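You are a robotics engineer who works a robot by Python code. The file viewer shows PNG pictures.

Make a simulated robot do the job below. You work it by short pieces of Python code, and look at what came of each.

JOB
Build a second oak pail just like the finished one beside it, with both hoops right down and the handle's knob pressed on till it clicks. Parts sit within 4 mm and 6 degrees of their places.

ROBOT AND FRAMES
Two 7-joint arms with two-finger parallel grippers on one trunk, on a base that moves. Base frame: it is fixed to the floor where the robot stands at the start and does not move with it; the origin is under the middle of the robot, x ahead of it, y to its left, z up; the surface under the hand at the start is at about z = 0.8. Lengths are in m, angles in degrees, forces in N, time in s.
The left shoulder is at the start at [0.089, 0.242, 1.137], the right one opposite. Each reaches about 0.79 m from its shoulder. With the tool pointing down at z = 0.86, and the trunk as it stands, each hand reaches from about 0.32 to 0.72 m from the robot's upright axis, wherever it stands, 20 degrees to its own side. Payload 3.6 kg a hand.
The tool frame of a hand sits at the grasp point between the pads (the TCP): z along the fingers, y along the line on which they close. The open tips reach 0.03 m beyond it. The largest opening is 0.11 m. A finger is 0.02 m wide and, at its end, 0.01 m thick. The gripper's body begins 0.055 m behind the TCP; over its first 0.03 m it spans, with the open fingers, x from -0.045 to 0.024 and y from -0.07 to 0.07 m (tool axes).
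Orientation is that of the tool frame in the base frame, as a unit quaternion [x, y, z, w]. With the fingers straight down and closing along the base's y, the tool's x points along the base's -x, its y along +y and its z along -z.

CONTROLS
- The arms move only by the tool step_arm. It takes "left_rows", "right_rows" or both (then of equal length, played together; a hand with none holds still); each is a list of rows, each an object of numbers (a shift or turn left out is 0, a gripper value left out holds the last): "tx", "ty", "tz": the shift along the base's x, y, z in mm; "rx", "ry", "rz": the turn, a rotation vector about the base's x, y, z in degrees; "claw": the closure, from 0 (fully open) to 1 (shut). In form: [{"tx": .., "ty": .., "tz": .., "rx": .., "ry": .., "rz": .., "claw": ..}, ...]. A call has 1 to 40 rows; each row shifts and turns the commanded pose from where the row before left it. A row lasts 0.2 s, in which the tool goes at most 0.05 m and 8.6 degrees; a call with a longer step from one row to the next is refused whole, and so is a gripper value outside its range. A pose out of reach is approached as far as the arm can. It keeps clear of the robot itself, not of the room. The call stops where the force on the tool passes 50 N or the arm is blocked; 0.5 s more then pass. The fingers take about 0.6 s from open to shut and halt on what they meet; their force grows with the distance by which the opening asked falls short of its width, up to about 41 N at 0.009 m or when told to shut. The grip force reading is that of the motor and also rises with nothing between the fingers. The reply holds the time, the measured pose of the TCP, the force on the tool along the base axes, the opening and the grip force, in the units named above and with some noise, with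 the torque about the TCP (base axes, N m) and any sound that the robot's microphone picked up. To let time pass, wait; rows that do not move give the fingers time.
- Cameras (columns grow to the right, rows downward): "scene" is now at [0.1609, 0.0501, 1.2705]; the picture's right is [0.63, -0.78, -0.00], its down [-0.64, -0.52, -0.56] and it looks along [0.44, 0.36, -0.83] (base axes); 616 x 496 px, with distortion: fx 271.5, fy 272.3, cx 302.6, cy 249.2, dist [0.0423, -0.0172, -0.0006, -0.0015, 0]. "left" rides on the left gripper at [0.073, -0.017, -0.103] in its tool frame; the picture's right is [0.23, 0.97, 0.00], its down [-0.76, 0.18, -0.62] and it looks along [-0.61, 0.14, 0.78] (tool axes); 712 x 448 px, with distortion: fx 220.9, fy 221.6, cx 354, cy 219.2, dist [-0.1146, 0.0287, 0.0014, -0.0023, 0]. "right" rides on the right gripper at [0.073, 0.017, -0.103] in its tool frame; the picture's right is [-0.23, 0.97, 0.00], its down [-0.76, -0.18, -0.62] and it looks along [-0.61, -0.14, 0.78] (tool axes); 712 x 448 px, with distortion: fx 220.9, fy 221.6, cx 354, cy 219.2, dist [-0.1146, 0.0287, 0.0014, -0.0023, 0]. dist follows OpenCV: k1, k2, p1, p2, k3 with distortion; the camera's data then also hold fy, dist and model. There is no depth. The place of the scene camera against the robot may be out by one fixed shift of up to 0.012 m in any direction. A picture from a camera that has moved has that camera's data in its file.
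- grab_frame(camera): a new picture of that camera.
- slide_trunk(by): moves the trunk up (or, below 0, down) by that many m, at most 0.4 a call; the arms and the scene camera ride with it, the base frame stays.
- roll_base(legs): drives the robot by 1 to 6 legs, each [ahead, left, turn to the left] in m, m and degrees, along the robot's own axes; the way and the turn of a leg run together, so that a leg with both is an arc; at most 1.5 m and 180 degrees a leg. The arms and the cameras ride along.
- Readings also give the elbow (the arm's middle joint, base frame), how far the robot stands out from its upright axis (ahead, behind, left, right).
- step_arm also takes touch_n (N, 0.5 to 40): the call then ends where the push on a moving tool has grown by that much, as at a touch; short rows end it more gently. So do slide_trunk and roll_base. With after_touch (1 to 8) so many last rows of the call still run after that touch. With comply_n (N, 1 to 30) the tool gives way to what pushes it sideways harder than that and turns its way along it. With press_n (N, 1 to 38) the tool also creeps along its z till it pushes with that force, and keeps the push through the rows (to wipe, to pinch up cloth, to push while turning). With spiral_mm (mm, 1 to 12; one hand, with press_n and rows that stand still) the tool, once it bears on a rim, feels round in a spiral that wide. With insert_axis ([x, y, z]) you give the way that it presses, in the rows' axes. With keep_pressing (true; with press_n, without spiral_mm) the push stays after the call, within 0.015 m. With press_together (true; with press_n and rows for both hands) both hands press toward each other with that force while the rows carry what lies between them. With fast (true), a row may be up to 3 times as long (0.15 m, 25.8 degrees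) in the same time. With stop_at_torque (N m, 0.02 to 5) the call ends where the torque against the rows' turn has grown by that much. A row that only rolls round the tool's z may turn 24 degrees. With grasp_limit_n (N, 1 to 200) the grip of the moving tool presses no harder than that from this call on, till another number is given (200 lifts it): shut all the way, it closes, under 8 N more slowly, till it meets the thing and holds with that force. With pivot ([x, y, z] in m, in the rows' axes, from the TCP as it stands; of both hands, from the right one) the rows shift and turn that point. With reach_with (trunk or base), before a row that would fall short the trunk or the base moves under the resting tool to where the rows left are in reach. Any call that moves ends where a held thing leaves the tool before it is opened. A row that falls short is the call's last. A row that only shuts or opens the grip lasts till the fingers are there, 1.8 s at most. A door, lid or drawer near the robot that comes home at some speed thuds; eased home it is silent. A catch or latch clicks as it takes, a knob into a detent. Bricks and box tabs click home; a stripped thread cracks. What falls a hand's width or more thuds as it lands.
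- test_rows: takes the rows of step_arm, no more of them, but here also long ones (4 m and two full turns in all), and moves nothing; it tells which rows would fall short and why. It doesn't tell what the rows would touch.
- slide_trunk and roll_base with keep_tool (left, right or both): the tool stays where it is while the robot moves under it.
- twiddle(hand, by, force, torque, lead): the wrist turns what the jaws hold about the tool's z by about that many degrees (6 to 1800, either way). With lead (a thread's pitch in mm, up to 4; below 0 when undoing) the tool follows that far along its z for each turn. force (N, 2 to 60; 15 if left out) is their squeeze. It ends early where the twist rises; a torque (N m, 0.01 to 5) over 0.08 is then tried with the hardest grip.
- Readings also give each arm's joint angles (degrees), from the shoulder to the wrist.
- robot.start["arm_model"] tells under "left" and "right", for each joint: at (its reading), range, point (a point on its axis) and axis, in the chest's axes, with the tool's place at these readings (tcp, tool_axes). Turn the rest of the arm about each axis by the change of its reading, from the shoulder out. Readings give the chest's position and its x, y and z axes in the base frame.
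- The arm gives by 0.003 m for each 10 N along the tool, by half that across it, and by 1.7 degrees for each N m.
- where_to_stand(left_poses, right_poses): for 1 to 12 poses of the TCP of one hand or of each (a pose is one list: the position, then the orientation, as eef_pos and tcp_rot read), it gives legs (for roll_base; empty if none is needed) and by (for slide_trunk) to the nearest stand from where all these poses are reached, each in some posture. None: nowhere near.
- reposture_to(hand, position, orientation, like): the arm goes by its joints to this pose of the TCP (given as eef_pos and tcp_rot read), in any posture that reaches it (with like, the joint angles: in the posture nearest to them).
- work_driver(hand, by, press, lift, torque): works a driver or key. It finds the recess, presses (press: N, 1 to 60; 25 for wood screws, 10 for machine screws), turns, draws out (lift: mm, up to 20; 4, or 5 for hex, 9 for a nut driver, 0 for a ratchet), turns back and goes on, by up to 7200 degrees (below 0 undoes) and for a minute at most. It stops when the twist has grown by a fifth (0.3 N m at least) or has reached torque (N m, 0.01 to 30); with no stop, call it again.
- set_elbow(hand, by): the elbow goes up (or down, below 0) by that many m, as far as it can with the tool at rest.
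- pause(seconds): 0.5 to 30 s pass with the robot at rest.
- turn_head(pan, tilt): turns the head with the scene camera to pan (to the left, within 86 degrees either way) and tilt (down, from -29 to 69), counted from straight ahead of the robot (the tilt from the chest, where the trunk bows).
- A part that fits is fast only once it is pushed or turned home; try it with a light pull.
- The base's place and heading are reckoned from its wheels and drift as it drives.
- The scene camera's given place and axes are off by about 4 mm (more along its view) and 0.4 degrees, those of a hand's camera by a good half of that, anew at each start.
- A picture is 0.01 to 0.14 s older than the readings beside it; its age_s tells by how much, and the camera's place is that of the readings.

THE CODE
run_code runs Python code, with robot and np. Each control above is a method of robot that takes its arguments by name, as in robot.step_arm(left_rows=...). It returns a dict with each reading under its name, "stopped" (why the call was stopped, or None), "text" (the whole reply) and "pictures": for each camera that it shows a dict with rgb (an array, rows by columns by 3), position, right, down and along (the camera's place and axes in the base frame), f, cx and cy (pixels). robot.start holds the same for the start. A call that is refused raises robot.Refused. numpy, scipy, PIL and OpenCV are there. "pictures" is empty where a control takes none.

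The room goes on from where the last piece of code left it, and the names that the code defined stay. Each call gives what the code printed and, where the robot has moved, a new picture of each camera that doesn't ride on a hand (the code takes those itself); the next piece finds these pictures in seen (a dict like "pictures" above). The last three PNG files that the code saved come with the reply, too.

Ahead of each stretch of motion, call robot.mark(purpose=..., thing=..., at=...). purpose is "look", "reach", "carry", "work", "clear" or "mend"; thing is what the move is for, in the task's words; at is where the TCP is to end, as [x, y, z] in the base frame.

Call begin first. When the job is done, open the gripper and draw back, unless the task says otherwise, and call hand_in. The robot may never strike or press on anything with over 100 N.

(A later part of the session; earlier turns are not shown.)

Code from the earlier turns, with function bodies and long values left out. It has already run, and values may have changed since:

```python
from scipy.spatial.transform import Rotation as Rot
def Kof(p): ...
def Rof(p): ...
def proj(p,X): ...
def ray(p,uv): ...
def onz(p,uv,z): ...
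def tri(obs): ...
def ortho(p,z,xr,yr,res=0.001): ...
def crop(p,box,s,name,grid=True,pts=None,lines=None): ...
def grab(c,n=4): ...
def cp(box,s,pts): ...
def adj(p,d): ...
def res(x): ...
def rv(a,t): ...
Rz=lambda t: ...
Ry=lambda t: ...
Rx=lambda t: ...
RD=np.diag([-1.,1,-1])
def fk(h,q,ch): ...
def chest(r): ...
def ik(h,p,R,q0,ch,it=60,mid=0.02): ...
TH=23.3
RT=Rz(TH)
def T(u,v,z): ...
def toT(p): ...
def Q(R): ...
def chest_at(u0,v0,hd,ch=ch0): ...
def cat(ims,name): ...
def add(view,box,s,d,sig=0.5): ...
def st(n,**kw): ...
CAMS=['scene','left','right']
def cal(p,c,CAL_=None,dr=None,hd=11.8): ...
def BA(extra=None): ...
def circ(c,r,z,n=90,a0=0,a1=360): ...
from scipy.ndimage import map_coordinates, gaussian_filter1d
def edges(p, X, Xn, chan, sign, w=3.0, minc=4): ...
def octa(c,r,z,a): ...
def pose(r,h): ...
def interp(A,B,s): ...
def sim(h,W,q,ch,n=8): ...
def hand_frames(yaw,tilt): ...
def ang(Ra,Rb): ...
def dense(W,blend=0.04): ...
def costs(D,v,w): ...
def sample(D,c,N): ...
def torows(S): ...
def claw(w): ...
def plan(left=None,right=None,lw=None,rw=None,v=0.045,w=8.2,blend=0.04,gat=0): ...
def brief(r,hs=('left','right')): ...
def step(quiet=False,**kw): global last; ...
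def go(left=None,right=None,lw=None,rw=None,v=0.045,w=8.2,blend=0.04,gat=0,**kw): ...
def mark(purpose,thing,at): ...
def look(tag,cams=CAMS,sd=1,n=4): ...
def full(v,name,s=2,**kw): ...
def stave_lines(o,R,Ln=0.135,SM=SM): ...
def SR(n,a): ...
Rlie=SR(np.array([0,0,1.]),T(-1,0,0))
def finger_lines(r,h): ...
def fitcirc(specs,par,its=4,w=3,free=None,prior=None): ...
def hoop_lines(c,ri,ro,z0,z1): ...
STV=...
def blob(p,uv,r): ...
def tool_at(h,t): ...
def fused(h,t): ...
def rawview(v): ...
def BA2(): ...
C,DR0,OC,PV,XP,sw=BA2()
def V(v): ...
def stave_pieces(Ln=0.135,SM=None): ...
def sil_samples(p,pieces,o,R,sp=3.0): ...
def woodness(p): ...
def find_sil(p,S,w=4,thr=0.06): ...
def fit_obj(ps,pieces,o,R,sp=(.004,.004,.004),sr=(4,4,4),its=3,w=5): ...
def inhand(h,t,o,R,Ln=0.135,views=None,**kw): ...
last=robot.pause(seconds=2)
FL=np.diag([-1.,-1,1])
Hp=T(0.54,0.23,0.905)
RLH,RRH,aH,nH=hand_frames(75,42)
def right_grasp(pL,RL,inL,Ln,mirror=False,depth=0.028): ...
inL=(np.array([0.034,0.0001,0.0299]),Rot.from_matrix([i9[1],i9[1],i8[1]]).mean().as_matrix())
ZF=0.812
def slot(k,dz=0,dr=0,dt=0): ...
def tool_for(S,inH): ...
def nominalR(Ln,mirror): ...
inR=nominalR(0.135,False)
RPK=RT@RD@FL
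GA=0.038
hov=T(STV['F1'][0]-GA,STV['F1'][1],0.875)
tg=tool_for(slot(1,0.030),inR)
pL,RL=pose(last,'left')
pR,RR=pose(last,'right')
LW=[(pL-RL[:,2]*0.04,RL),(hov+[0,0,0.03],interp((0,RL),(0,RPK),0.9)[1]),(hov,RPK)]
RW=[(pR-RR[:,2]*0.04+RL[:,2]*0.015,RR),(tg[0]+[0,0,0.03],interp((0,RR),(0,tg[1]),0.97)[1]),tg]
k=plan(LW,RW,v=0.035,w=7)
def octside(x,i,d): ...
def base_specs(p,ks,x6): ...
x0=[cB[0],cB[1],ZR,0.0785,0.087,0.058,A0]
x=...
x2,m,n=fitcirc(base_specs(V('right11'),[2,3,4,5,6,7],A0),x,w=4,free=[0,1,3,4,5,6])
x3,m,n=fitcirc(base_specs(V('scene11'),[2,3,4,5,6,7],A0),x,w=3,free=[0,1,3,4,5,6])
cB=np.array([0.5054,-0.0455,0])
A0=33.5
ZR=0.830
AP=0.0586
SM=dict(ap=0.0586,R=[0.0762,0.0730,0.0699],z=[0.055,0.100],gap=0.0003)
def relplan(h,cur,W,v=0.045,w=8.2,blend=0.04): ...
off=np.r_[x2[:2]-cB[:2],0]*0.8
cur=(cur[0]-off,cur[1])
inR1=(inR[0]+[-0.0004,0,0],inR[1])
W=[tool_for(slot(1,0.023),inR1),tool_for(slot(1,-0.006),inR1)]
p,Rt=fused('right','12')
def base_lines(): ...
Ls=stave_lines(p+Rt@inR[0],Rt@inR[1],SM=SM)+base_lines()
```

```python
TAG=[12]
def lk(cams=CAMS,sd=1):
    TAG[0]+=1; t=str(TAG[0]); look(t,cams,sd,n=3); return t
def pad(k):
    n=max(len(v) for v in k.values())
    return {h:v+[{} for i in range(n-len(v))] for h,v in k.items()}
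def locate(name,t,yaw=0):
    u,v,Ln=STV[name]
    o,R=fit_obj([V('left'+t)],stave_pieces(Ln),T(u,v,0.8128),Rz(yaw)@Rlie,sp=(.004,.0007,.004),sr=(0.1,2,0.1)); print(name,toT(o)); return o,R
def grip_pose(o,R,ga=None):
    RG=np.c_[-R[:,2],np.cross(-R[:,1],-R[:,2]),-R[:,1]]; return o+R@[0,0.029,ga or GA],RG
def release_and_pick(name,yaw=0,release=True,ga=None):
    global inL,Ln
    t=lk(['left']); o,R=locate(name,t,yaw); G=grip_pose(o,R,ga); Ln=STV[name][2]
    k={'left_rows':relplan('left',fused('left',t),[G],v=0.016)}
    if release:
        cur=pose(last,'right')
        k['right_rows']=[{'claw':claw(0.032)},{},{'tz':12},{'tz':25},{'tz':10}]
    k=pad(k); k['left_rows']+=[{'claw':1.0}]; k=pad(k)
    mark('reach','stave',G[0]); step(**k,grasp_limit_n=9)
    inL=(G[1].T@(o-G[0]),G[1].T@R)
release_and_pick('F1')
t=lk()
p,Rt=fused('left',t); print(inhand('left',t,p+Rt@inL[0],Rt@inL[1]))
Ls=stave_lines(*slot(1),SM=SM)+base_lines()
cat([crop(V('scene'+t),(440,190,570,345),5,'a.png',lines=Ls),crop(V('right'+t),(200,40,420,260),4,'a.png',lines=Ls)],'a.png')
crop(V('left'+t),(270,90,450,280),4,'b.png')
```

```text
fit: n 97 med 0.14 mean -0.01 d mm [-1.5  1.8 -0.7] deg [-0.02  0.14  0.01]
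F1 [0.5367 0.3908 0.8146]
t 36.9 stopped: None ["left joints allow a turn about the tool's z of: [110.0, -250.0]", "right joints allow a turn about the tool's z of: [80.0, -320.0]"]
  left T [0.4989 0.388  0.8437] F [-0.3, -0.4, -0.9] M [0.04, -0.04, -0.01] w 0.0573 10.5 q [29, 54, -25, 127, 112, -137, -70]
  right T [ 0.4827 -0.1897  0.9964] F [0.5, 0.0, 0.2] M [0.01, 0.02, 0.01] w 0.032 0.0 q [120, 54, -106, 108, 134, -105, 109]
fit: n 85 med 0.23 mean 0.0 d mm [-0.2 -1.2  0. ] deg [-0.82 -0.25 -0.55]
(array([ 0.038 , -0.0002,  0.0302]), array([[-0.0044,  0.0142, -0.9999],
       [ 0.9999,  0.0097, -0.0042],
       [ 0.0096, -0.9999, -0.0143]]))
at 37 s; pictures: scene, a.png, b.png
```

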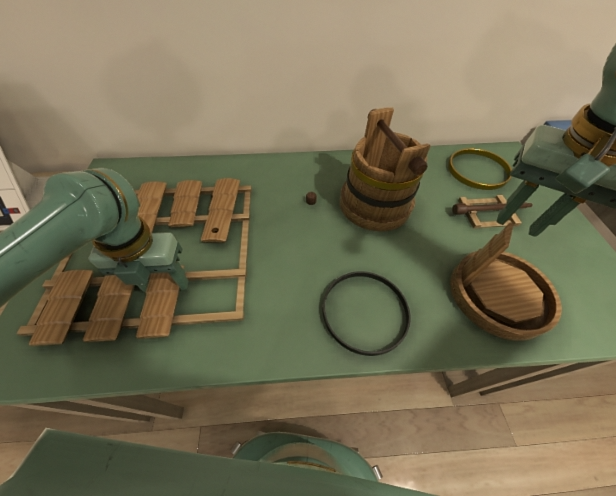

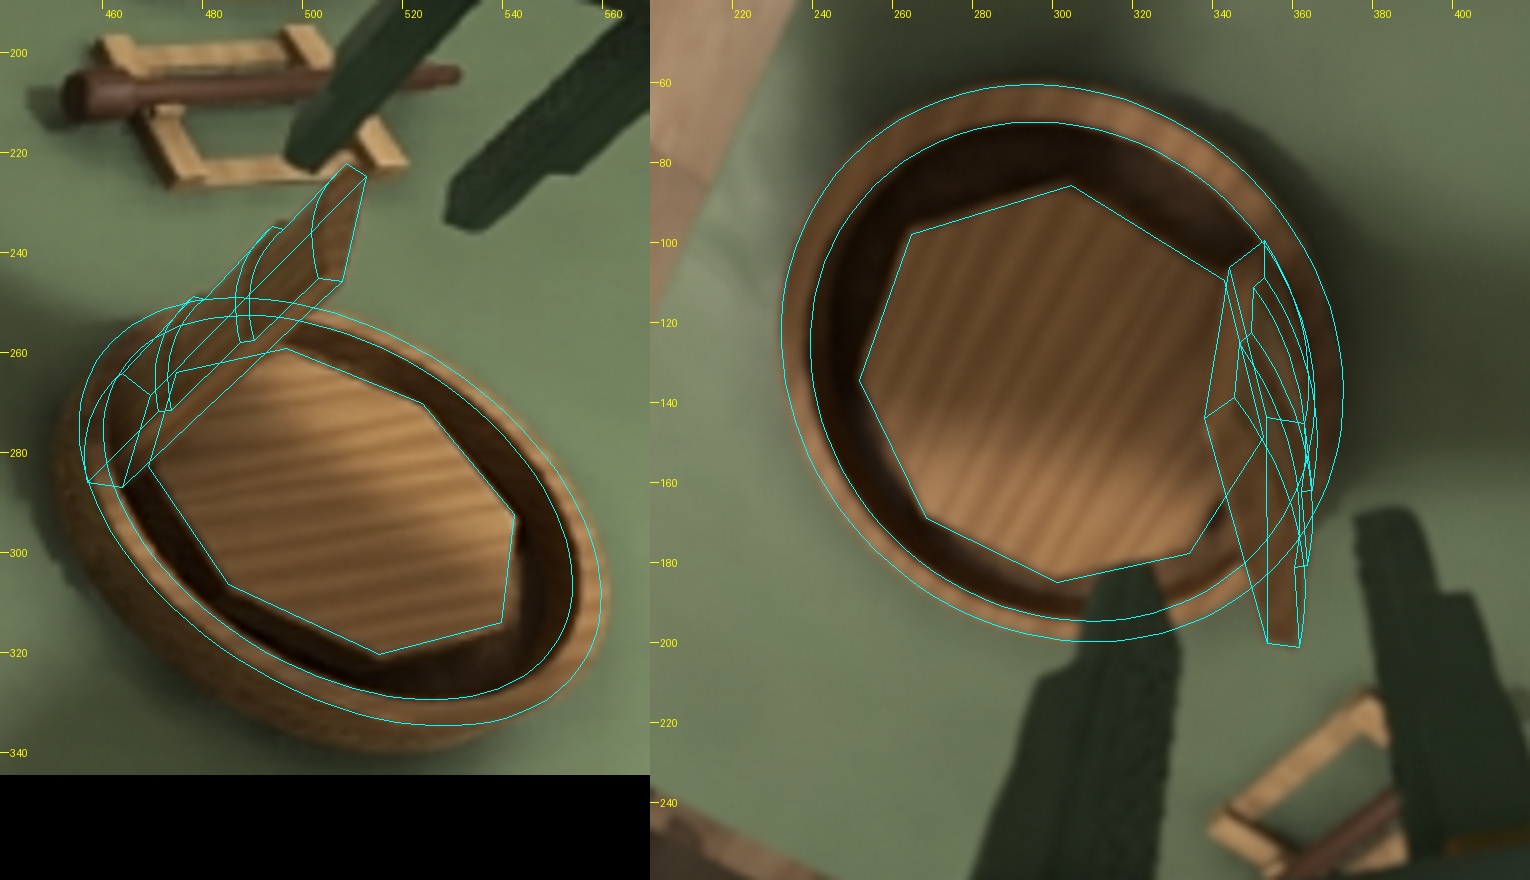

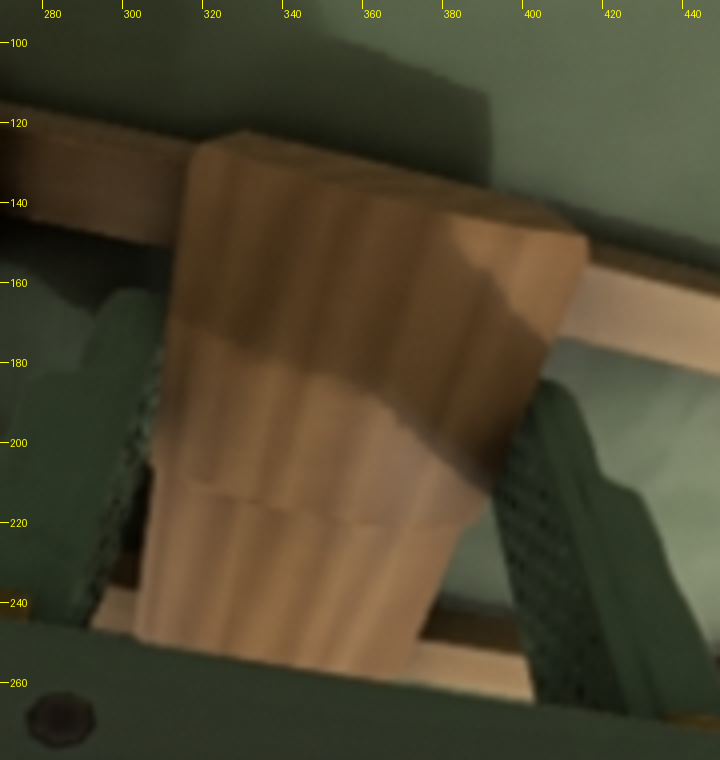

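```python
DEP=0.025
def nominalR(Ln,mirror):
    o=np.array([0,-0.0057,Ln+0.03-DEP]); R=SR(np.array([0,1.,0]),np.array([0,0,-1.]))
    return (FL@o,FL@R) if mirror else (o,R)
def yaw_of(R):  # yaw of a roughly downward tool from the table's standard pose
    z=R[:,2]; ax=np.cross(z,[0,0,-1.]); s=np.linalg.norm(ax)
    R0=(rv(ax,np.degrees(np.arctan2(s,-z[2]))) if s>1e-9 else np.eye(3))@R
    M=RT.T@R0@RD.T; return np.degrees(np.arctan2(M[1,0],M[0,0]))
def wrapR(y): return (y+105)%360-105
def ori_path(Ra,Rb,s):
    # right hand: blend lean and yaw separately so that the last joint stays in range
    ya,yb=wrapR(yaw_of(Ra)),wrapR(yaw_of(Rb))
    la=Rot.from_matrix(Ra@(RT@Rz(ya)@RD).T).as_rotvec(); lb=Rot.from_matrix(Rb@(RT@Rz(yb)@RD).T).as_rotvec()
    return Rot.from_rotvec(la+(lb-la)*s).as_matrix()@RT@Rz(ya+(yb-ya)*s)@RD
def to_handover(mirror,up=0.02):
    global inL
    pL,RL=pose(last,'left'); pR,RRc=pose(last,'right')
    pr,RR,a=right_grasp(Hp,RLH@FL,inL,Ln,mirror,DEP); pre=pr+a*0.055
    lift=pL+[0,0,0.055]
    kl=relplan('left',(pL,RL),[(lift,RL),(Hp,RLH@FL)],v=0.024,w=5.5,blend=0.022)
    kr=relplan('right',(pR,RRc),[(pR+(pre-pR)*s+[0,0,up],ori_path(RRc,RR,s)) for s in (0.33,0.67)]+[(pre,RR)],v=0.035,w=8)
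    if len(kr)<len(kl): 
        d=dense([(pR,RRc)]+[(pR+(pre-pR)*s+[0,0,up],ori_path(RRc,RR,s)) for s in (0.33,0.67)]+[(pre,RR)]); kr=torows(sample(d,costs(d,0.035,8),len(kl)))
    k=pad(dict(left_rows=kl,right_rows=kr)); tx=robot.test_rows(**k)['text']; print(len(kl),len(kr),tx)
    assert tx.startswith('every')
    mark('carry','stave',Hp); r=step(**k); assert not r['stopped']
    t=lk(); p,Rt=fused('left',t)
    i=inhand('left',t,p+Rt@inL[0],Rt@inL[1],Ln,views=['left'+t,'scene'+t,'right'+t],sr=(1,0.5,0.5)); inL=i
    Ls=stave_lines(p+Rt@i[0],Rt@i[1],Ln,SM)+finger_lines(last,'right')
    cat([crop(V('scene'+t),(200,160,360,290),5,'h.png',lines=Ls),crop(V('right'+t),(290,80,420,260),4,'h.png',lines=Ls)],'h.png')
    return t
t=to_handover(False)
```

```text
18 18 every row is in reach
t 41.0 stopped: None ["left joints allow a turn about the tool's z of: [190.0, -200.0]", "right joints allow a turn about the tool's z of: [130.0, -270.0]"]
  left T [0.5408 0.2313 0.9061] F [-0.7, -0.4, 0.0] M [0.01, 0.0, 0.06] w 0.0573 10.8 q [44, 42, -30, 111, 121, -105, -15]
  right T [0.5048 0.1019 0.9916] F [-0.4, 0.0, 0.9] M [0.0, -0.02, 0.0] w 0.032 0.2 q [94, 35, -86, 115, 105, -53, 96]
fit: n 172 med 0.33 mean -0.06 d mm [-0.2 -1.9  0.3] deg [0.16 0.05 0.33]
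at 41 s; pictures: scene, h.png
```

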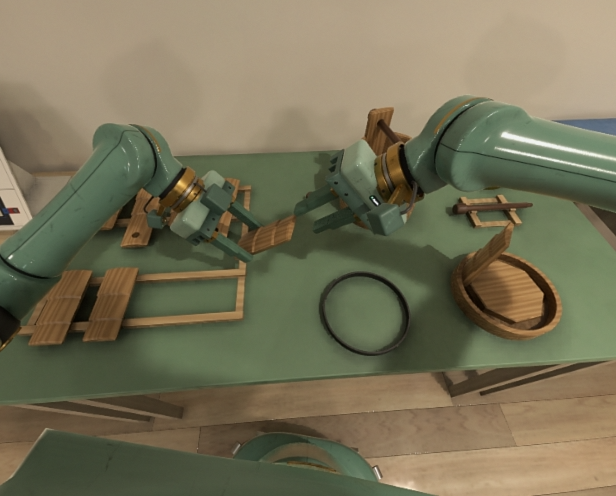

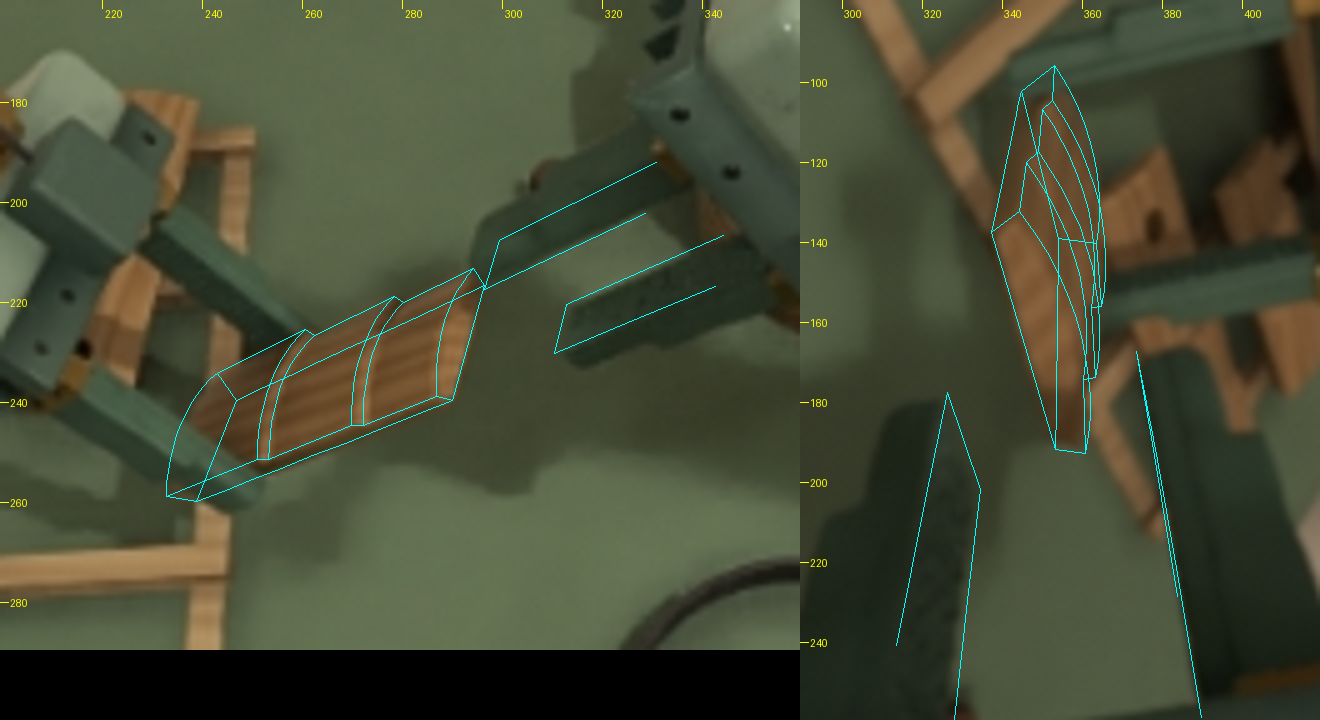

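```python
def take(t,mirror):
    global inR
    pL,RL=fused('left',t); pr,RR,a=right_grasp(pL,RL,inL,Ln,mirror,DEP)
    mark('reach','stave',pr)
    r=step(right_rows=relplan('right',fused('right',t),[(pr,RR)],v=0.022)+[{'claw':1.0}],grasp_limit_n=25)
    assert not r['stopped'] and 0.009<r['right_grip_width']<0.0125
    inR=nominalR(Ln,mirror)
def polar(a,r,z): return cB+Rz(a)@[r,0,z]
def carry(k,nxt,via=(),yaw=0,dr=0.008,dt=0,leftW=None):
    pL,RL=pose(last,'left'); pR,RR=pose(last,'right')
    tg=tool_for(slot(k,0.025,dr,dt),inR); out=tool_for(slot(k,0.035,0.06,dt),inR)
    pts=[pR-RR[:,2]*0.04+RL[:,2]*0.015]+[np.array(v) for v in via]+[out[0]]
    if len(pts)==2: pts=[pts[0],(pts[0]+pts[1])/2+[0,0,0.012],pts[1]]
    s=np.r_[0,np.cumsum(np.linalg.norm(np.diff(pts,axis=0),axis=1))]; s/=s[-1]
    RW=[(p,ori_path(RR,tg[1],si)) for p,si in zip(pts,s)]+[tg]
    if leftW is None:
        Rl=Rz(yaw)@Rlie; G=grip_pose(T(STV[nxt][0],STV[nxt][1],0.8128),Rl); hov=G[0]+[0,0,0.033]
        leftW=[(hov+[0,0,0.03],interp((0,RL),(0,G[1]),0.9)[1]),(hov,G[1])]
    LW=[(pL-RL[:,2]*0.04,RL)]+leftW
    kk=plan(LW,RW,v=0.035,w=7.5)
    kk['left_rows']=[{'claw':claw(0.076)}]+kk['left_rows']; kk['right_rows']=[{}]+kk['right_rows']
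    # clearance of the carried stave from what stands in the base
    Xs=np.vstack(stave_pieces(Ln)); mn=9; zmin=9
    St=np.vstack([np.vstack([L[:,:2] for L in stave_lines(*slot(j),SM=SM)]) for j in PLACED])
    for p,R in dense([(pR,RR)]+RW)[:-21]:
        W=(Xs@inR[1].T+inR[0])@R.T+p; zmin=min(zmin,W[:,2].min())
        mn=min(mn,np.linalg.norm(W[:,None,:2]-St[None],axis=2).min())
    tx=robot.test_rows(**{h:v[:40] for h,v in kk.items()})['text']; print('rows',len(kk['left_rows']),'clear',round(mn,3),'zmin',round(zmin,3),tx)
    assert tx.startswith('every') and mn>0.008 and zmin>0.835
    mark('carry','stave',tg[0]); r=step(**kk); assert not r['stopped']
    return check(k)
def check(k,ks=None):
    t=lk(['scene','right']); p,Rt=fused('right',t)
    free=[j for j in range(8) if j not in PLACED and j!=k] if ks is None else ks
    x0=[cB[0],cB[1],ZR,0.0773,0.086,0.0576,A0]
    if len(free)>=2:
        x2,m,n=fitcirc(base_specs(V('right'+t),free,A0),x0,w=3.5,free=[0,1]); print('base offset in slot axes (t,r) mm',(slot(k)[1].T@np.r_[x2[:2]-cB[:2],0]*1000).round(1),round(m,2),n)
        off=np.r_[x2[:2]-cB[:2],0]
    else: off=np.zeros(3)
    print('foot in slot axes',(slot(k)[1].T@(p+Rt@inR[0]-slot(k)[0])*1000).round(1))
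    Ls=stave_lines(p+Rt@inR[0],Rt@inR[1],Ln,SM)+[L+off for L in base_lines()]
    for j in PLACED: Ls+=[stave_lines(*slot(j),0.185 if j%4==0 else 0.135,SM)[5]+off]
    c=proj(V('right'+t),cB+[0,0,0.83])[0]; u0=int((c[0]+350)/2-120); box=(u0,40,u0+240,270)
    cat([crop(V('scene'+t),(430,170,616,370),4,'p.png',lines=Ls),crop(V('right'+t),box,4,'p.png',lines=Ls)],'p.png')
    cat([crop(V('scene'+t),(430,170,616,370),4,'q.png'),crop(V('right'+t),box,4,'q.png')],'q.png')
    return t,off
PLACED=[1]; STV['B0']=(0.779,0.2985,0.185)
take(t,False)
t,off=carry(2,'B0',yaw=-5)
```

```text
t 43.7 stopped: None ["right joints allow a turn about the tool's z of: [140.0, -270.0]"]
  left T [0.5404 0.2313 0.9059] F [0.7, 0.1, 0.7] M [0.01, 0.09, 0.09] w 0.0573 9.6 q [44, 42, -30, 111, 121, -105, -15]
  right T [0.5151 0.1411 0.9535] F [-1.3, -0.8, -0.1] M [-0.11, -0.05, 0.0] w 0.011 19.3 q [90, 27, -88, 110, 97, -50, 96]
rows 15 clear 0.029 zmin 0.843 every row is in reach
t 48.1 stopped: None ["left joints allow a turn about the tool's z of: [60.0, -280.0]", "right joints allow a turn about the tool's z of: [120.0, -280.0]"]
  left T [0.7404 0.3033 0.8742] F [0.3, -0.9, 0.0] M [0.01, 0.0, -0.01] w 0.0754 0.0 q [72, 20, -36, 57, 91, -133, -108]
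  right T [ 0.4348 -0.1702  0.98  ] F [0.0, 0.6, -0.8] M [0.0, -0.01, 0.0] w 0.0109 24.2 q [116, 59, -101, 122, 131, -106, 73]
base offset in slot axes (t,r) mm [ 0.3 -1.2  0. ] 0.4 198
foot in slot axes [ 1.3  9.5 27.6]
at 48 s; pictures: scene, p.png, q.png
```

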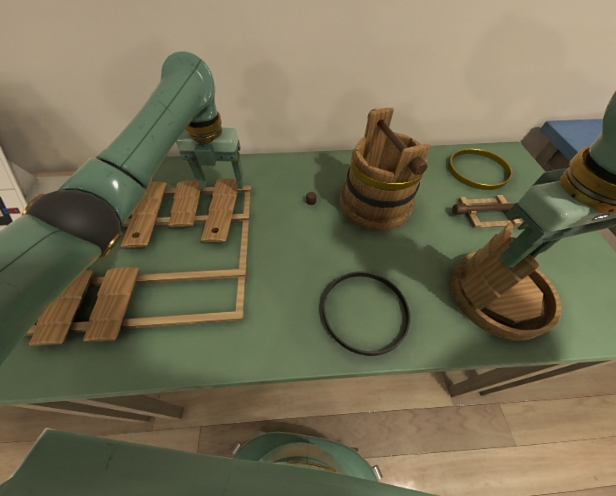

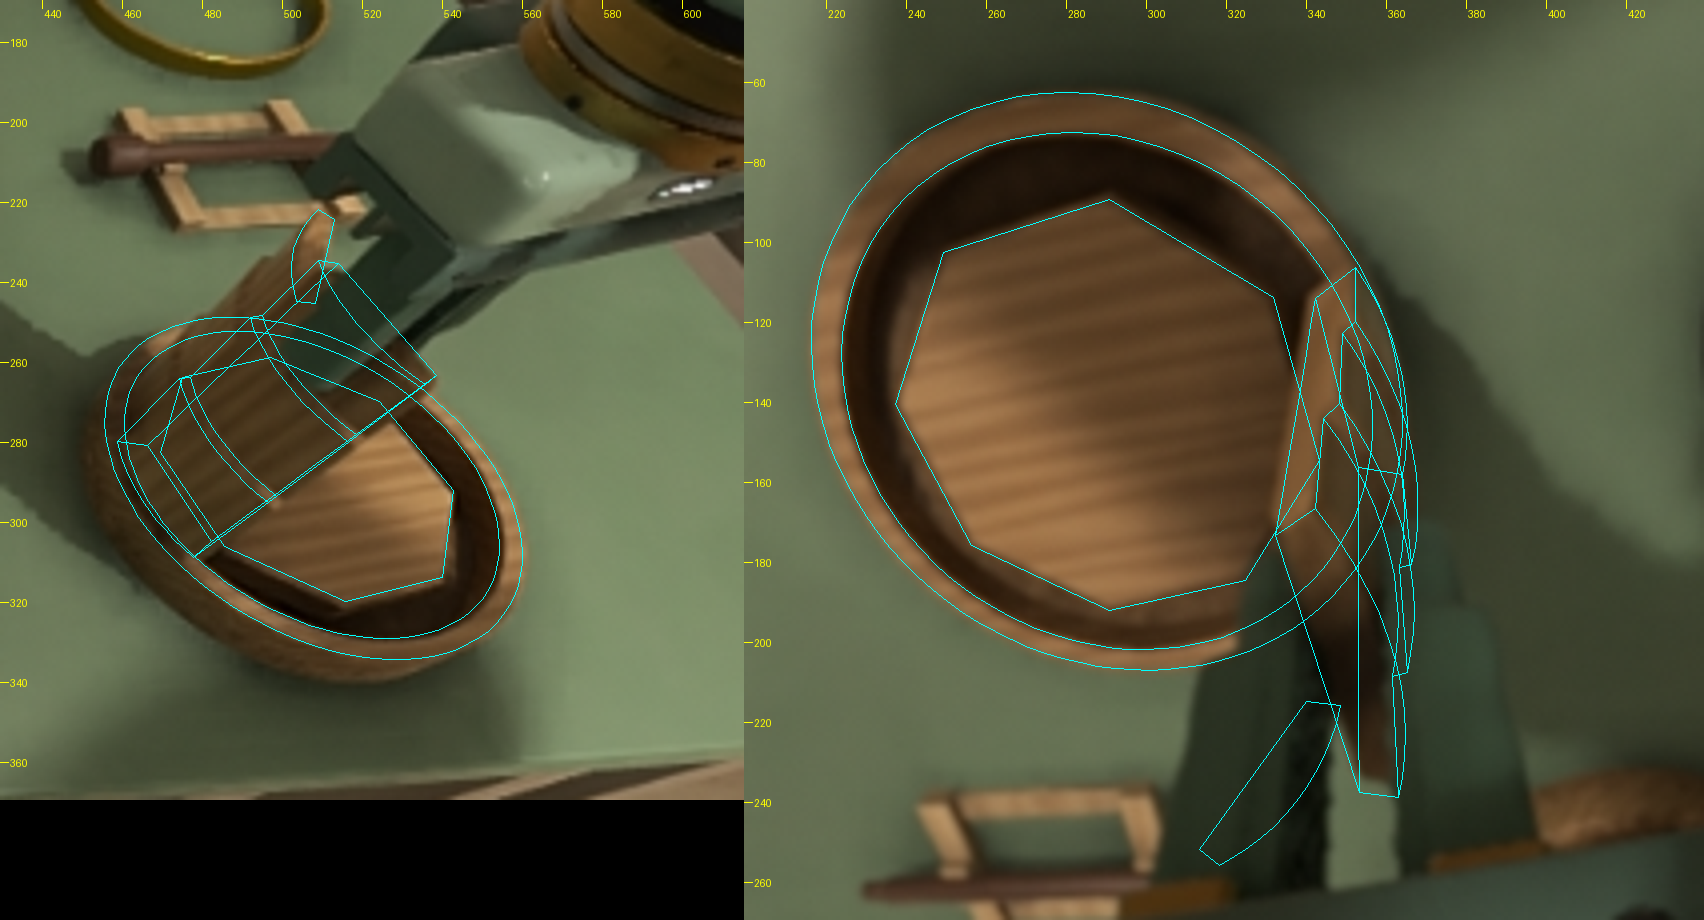

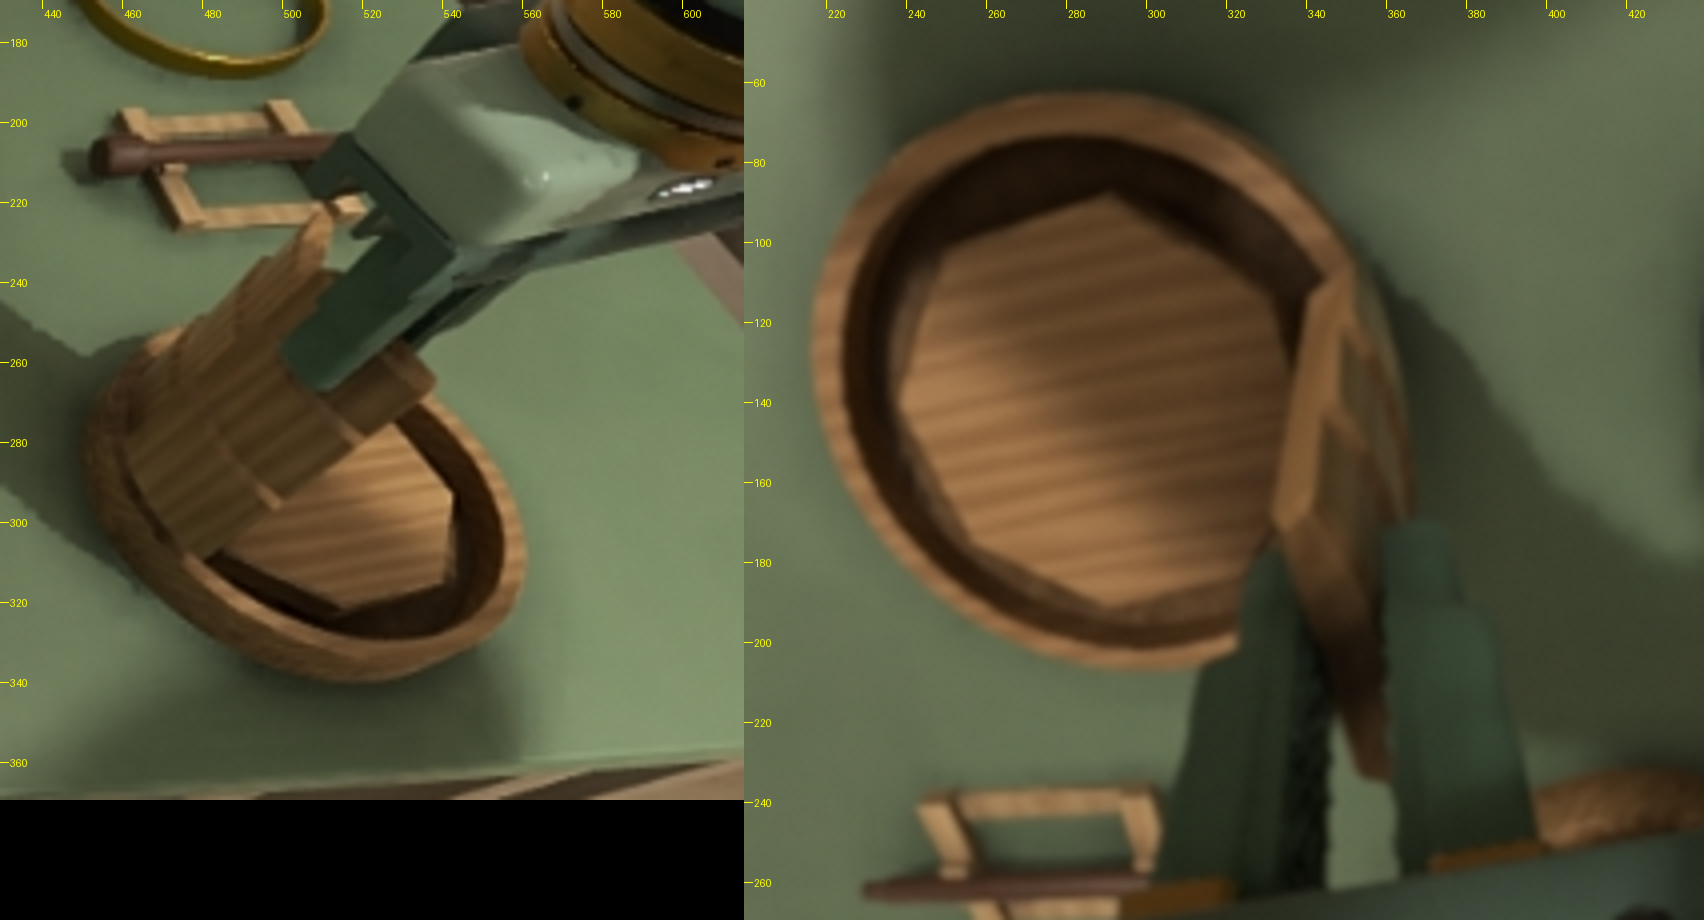

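```python
def find_sil2(p,S,w=3,thr=0.06):
    img=(p['rgb'].astype(float)/255)**1.5*255; wd=woodness(p); H,W=wd.shape; out=[]
    s=np.arange(-w-1,w+1.01,0.2)
    for P,a,nn in S:
        if not(6<a[0]<W-6 and 6<a[1]<H-6): continue
        tt=np.array([-nn[1],nn[0]])
        col=np.mean([np.stack([map_coordinates(img[...,c],[(a+s[:,None]*nn+j*tt)[:,1],(a+s[:,None]*nn+j*tt)[:,0]],order=1,mode='nearest') for c in range(3)],1) for j in (-1,0,1)],0)
        f=np.c_[col.mean(1),(col[:,0]-col[:,1])*1.5]
        g=np.linalg.norm(gaussian_filter1d(f,3,axis=0,order=1),axis=1)*5/(col.mean()+8)
        k=np.argmax(g*np.exp(-s**2/(2*(w*1.2)**2))); k0=max(k-3,0); k=k0+np.argmax(g[k0:k+4])
        if g[k]<0.09 or k<5 or k>len(s)-6: continue
        e=a+s[k]*nn; q=e-2*nn
        if wd[int(round(q[1])),int(round(q[0]))]<0.07: continue
        out.append((P,e,nn))
    return out
def fit2(*a,**k):
    global find_sil
    old=find_sil; find_sil=find_sil2
    try: return fit_obj(*a,**k)
    finally: find_sil=old
def shifted(p,d): q=dict(p); q['position']=p['position']+d; return q
def refine_inR(t,off,inR0,use_scene=True):
    p,Rt=fused('right',t); pcs=[X-[0,0,Ln] for X in stave_pieces(Ln)]
    R=Rt@inR0[1]; o=p+Rt@inR0[0]+R@[0,0,Ln]
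    vs=[V('right'+t)]+([shifted(V('scene'+t),off+SOFF)] if use_scene else [])
    o2,R2=fit2(vs,pcs,o,R,sp=(.001,.0002,.0005),sr=(0.3,0.3,0.15),w=3)
    o2=o2-R2@[0,0,Ln]; i=(Rt.T@(o2-p),Rt.T@R2); print('foot shift in tool mm',((i[0]-inR0[0])*1000).round(1)); return i
xs,m,n=fitcirc(base_specs(V('scene9'),range(8),A0)+base_specs(V('scene4'),range(8),A0)+base_specs(V('scene1'),range(8),A0),[cB[0],cB[1],ZR,0.0773,0.086,0.0576,A0],free=[0,1,2]); SOFF=np.r_[cB[:2],ZR]-xs[:3]; print(SOFF)
refine_inR(t,off,inR,False); i=refine_inR(t,off,inR)
def show_hand(t,i,off):
    p,Rt=fused('right',t); Ls=stave_lines(p+Rt@i[0],Rt@i[1],Ln,SM); uv=proj(V('scene'+t),np.vstack(Ls)); c=uv.mean(0).astype(int)
    cat([crop(shifted(V('scene'+t),off+SOFF),(c[0]-65,c[1]-65,c[0]+65,c[1]+65),6,'r.png',lines=Ls),crop(V('right'+t),(315,90,395,250),5,'r.png',lines=Ls)],'r.png')
show_hand(t,i,off)
```

```text
[ 0.0011  0.0004 -0.0018]
fit: n 66 med 0.39 mean 0.24 d mm [-2.4  0.2 -1.2] deg [-0.36 -0.46  0.09]
foot shift in tool mm [ 1.4 -0.7  1.2]
fit: n 120 med 0.22 mean 0.06 d mm [-2.   0.2 -1.4] deg [-0.35 -0.19  0.28]
foot shift in tool mm [ 1.5 -0.6  1.4]
at 48 s; pictures: r.png
```

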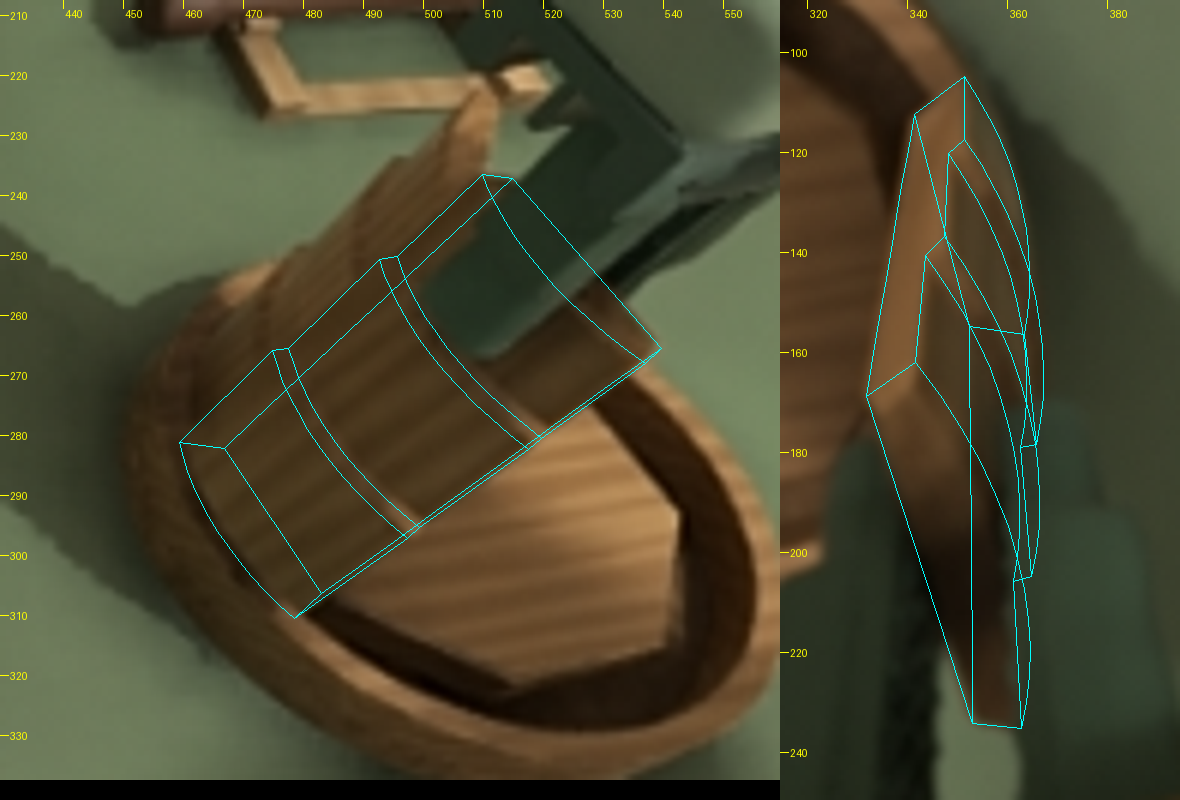

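```python
def insert(k,t,off,i,dt=0,dr=0,fn=5):
    global inR
    inR=i; cur=fused('right',t); cur=(cur[0]-off,cur[1])
    W=[tool_for(slot(k,0.0235,dr,dt),inR),tool_for(slot(k,-0.005,dr,dt),inR)]
    mark('carry','stave',tool_for(slot(k),inR)[0])
    r=step(right_rows=relplan('right',cur,W,v=0.004,blend=0.002),touch_n=fn)
    p,Rt=pose(r,'right'); f=slot(k)[1].T@(p+Rt@inR[0]-slot(k)[0]); print('foot in slot axes',(f*1000).round(1))
    return f[2]<0.003
def brief(r,hs=('left','right')):
    print('t',r['t'],'stopped:',(r['stopped'] or '')[:90],[l for l in r['text'].split('\n') if l.split(':')[0] not in robot.start and 'joints allow' not in l and not l.startswith('stopped')])
    for h in hs:
        print(' ',h,'T',toT(r[h+'_eef_pos']).round(4),'F',r[h+'_ft_force'],'M',r[h+'_torque'],'w',r[h+'_grip_width'],r[h+'_gripper_force'],'q',np.round(r[h+'_joint angles']).astype(int).tolist())
def show_pail():
    t=lk(['scene','right']); Ls=base_lines()
    for j in PLACED: Ls+=[stave_lines(*slot(j),0.185 if j%4==0 else 0.135,SM)[5]]
    c=proj(V('right'+t),cB+[0,0,0.88])[0]; u0=int(c[0]-125); box=(u0,30,u0+250,270)
    cat([crop(shifted(V('scene'+t),SOFF),(430,170,616,370),4,'s.png',lines=Ls),crop(V('right'+t),box,4,'s.png',lines=Ls)],'s.png'); return t
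ok=insert(2,t,off,i)
if ok:
    PLACED.append(2); release_and_pick('B0',yaw=-5,ga=0.041); show_pail()
    t=lk(['left']); crop(V('left'+t),(270,90,450,280),4,'b.png')
```

```text
t 50.8 stopped: stopped in row 11 (right hand): the force on the tool changed by as much as was asked; the []
  left T [0.7403 0.3033 0.8742] F [0.3, 0.0, 0.2] M [0.01, 0.0, -0.01] w 0.0754 0.0 q [72, 20, -36, 57, 91, -133, -108]
  right T [ 0.434  -0.1784  0.9531] F [0.4, 0.3, -1.1] M [0.02, 0.02, 0.01] w 0.0109 24.5 q [111, 60, -101, 121, 126, -103, 70]
foot in slot axes [-2.1  0.3 -0.4]
fit: n 88 med 0.19 mean -0.01 d mm [-0.5  2.4 -4.5] deg [-0.05 -0.13  0.02]
B0 [0.7835 0.2986 0.8152]
t 54.0 stopped:  []
  left T [0.7434 0.3021 0.8439] F [-1.0, 1.0, -0.3] M [0.01, -0.02, -0.02] w 0.0575 11.1 q [70, 18, -36, 53, 85, -125, -115]
  right T [ 0.4368 -0.1776  0.9993] F [0.8, 0.3, -0.8] M [-0.03, -0.01, 0.01] w 0.0319 0.0 q [118, 60, -100, 120, 135, -109, 73]
at 54 s; pictures: scene, s.png, b.png
```

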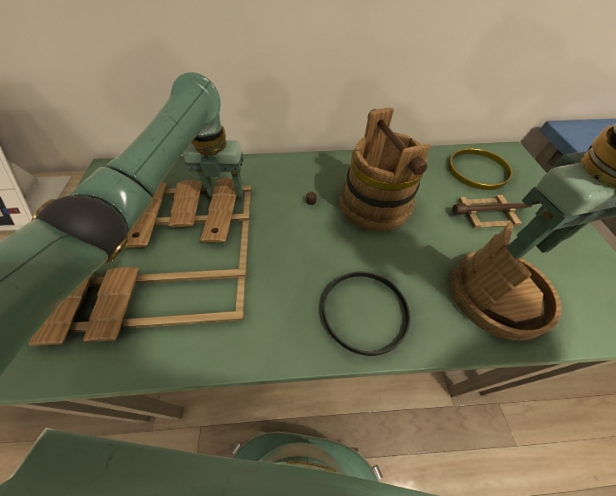

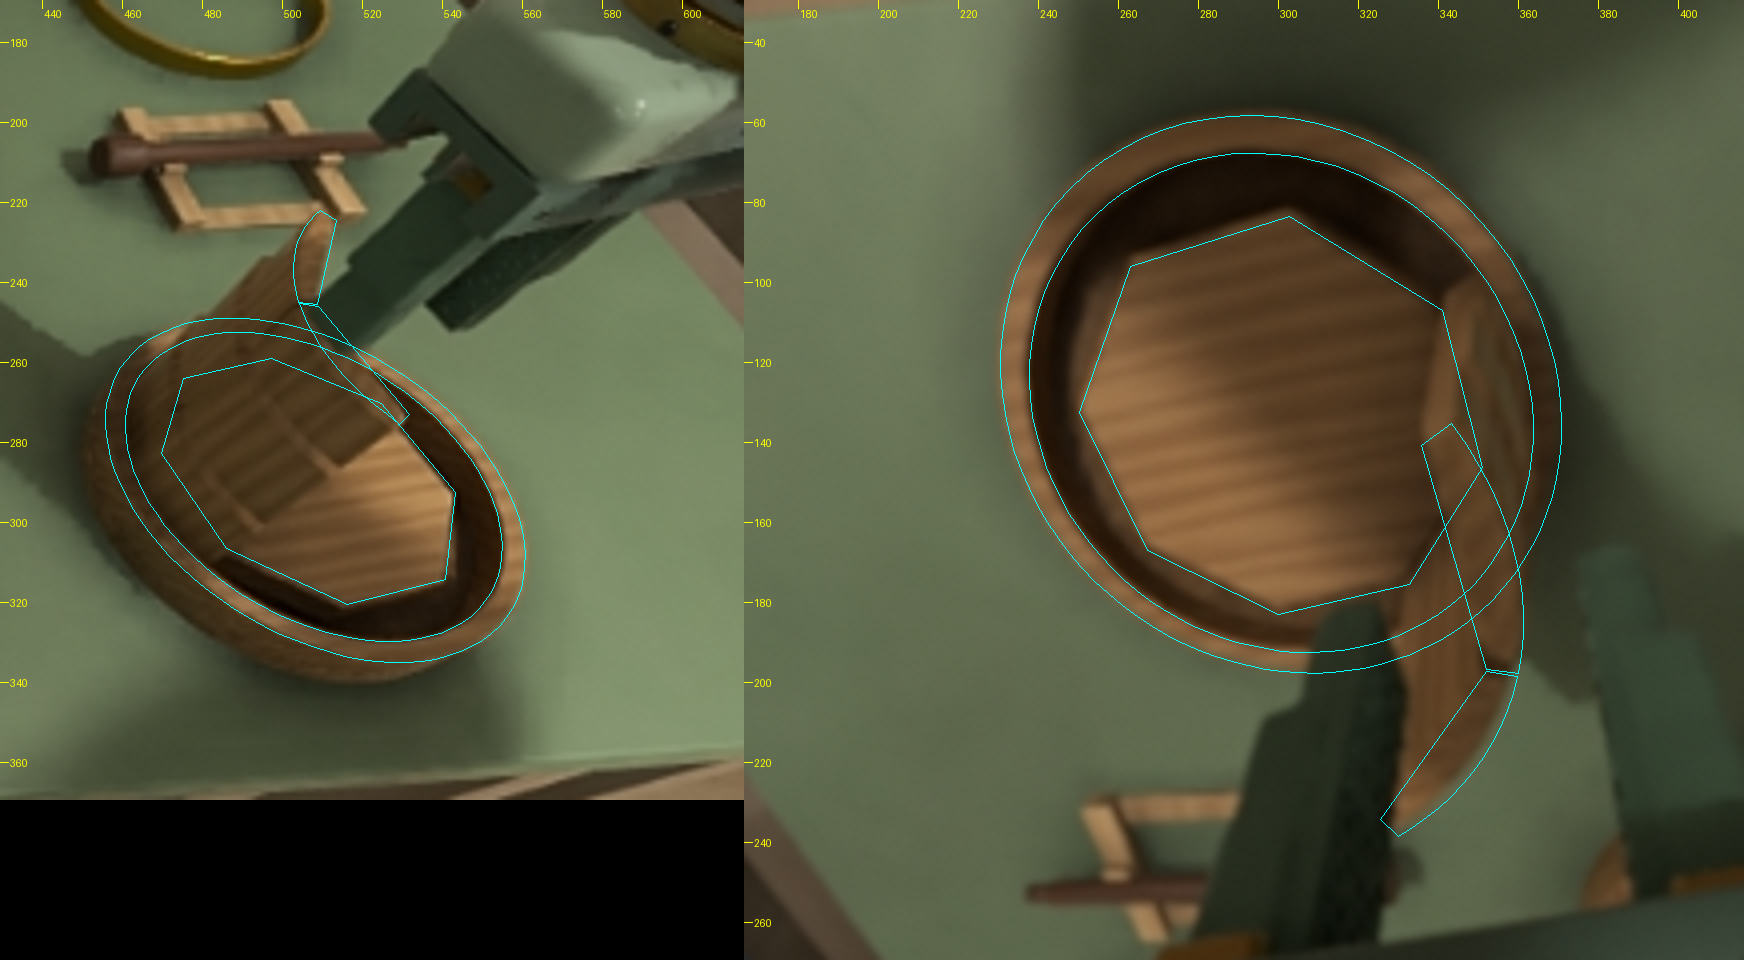

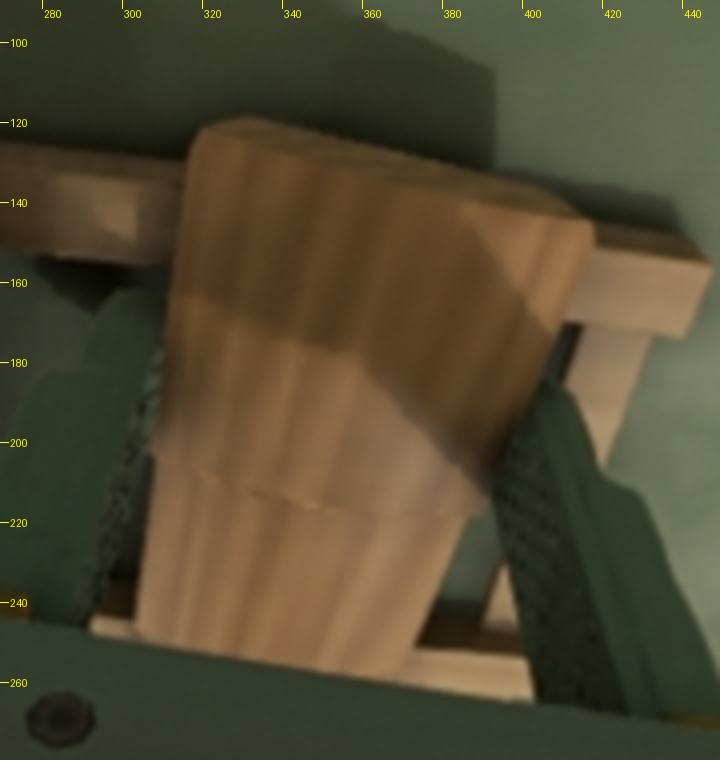

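```python
t=to_handover(False); print(inL)
```

```text
19 19 every row is in reach
t 58.4 stopped:  []
  left T [0.5404 0.2279 0.9068] F [-0.3, -0.2, -1.7] M [0.06, 0.03, 0.02] w 0.0575 11.2 q [47, 44, -35, 111, 121, -100, -17]
  right T [0.4965 0.0664 1.0246] F [-0.2, 0.5, 0.9] M [0.01, 0.04, 0.01] w 0.0319 0.0 q [100, 41, -86, 118, 115, -54, 90]
fit: n 204 med 0.31 mean 0.01 d mm [-0.4 -1.5  1. ] deg [ 0.44  0.23 -0.17]
(array([ 0.04  , -0.0004,  0.0305]), array([[ 0.0041, -0.0076, -1.    ],
       [ 1.    ,  0.003 ,  0.0041],
       [ 0.003 , -1.    ,  0.0076]]))
at 58 s; pictures: scene, h.png
```

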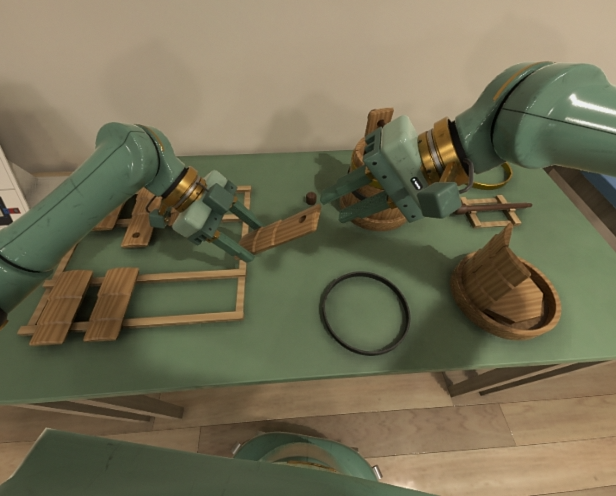

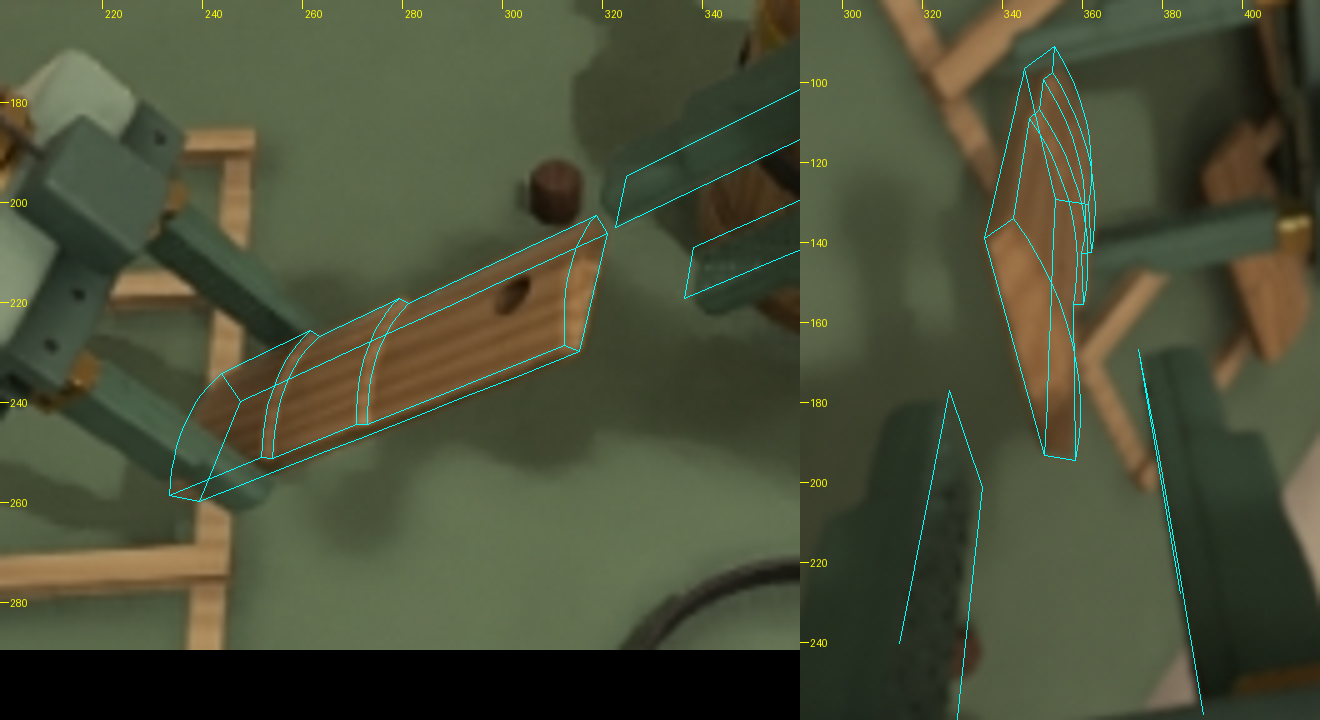

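```python
def ori_path(Ra,Rb,s):
    ya,yb=wrapR(yaw_of(Ra)),wrapR(yaw_of(Rb))
    la=Rot.from_matrix(Ra@(RT@Rz(ya)@RD).T).as_rotvec(); lb=Rot.from_matrix(Rb@(RT@Rz(yb)@RD).T).as_rotvec()
    sl=min(1,s/0.7) if np.linalg.norm(la)>np.linalg.norm(lb) else s
    return Rot.from_rotvec(la+(lb-la)*sl).as_matrix()@RT@Rz(ya+(yb-ya)*s)@RD
DEP=0.038
take(t,False)
t,off=carry(0,'F2',via=[T(0.50,-0.04,1.035),polar(A0+42,0.125,1.03)])
i=refine_inR(t,off,inR); show_hand(t,i,off)
```

```text
t 60.9 stopped:  []
  left T [0.5386 0.2292 0.9056] F [-0.5, -0.2, -1.2] M [0.02, -0.02, -0.01] w 0.0575 11.5 q [47, 45, -35, 111, 121, -100, -17]
  right T [0.5058 0.1127 0.978 ] F [-0.1, 0.0, -0.8] M [-0.03, -0.03, -0.07] w 0.0117 25.7 q [96, 33, -91, 114, 104, -47, 94]
rows 16 clear 0.029 zmin 0.843 every row is in reach
t 64.8 stopped:  []
  left T [0.4985 0.4753 0.8754] F [-0.2, -0.3, 0.4] M [-0.04, -0.03, -0.01] w 0.0756 0.1 q [13, 73, -7, 126, 113, -118, -92]
  right T [ 0.5195 -0.2277  1.014 ] F [0.6, -1.1, -0.4] M [0.0, -0.02, 0.02] w 0.0116 25.6 q [129, 49, -118, 96, 138, -100, 140]
base offset in slot axes (t,r) mm [ 0.1 -0.1  0. ] 0.29 138
foot in slot axes [ 0.1 10.6 24.6]
fit: n 146 med 0.4 mean -0.02 d mm [-1.1  0.  -1.4] deg [-0.04 -0.78 -0.13]
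foot shift in tool mm [-1.4 -0.1  1.4]
at 65 s; pictures: scene, p.png, q.png, r.png
```

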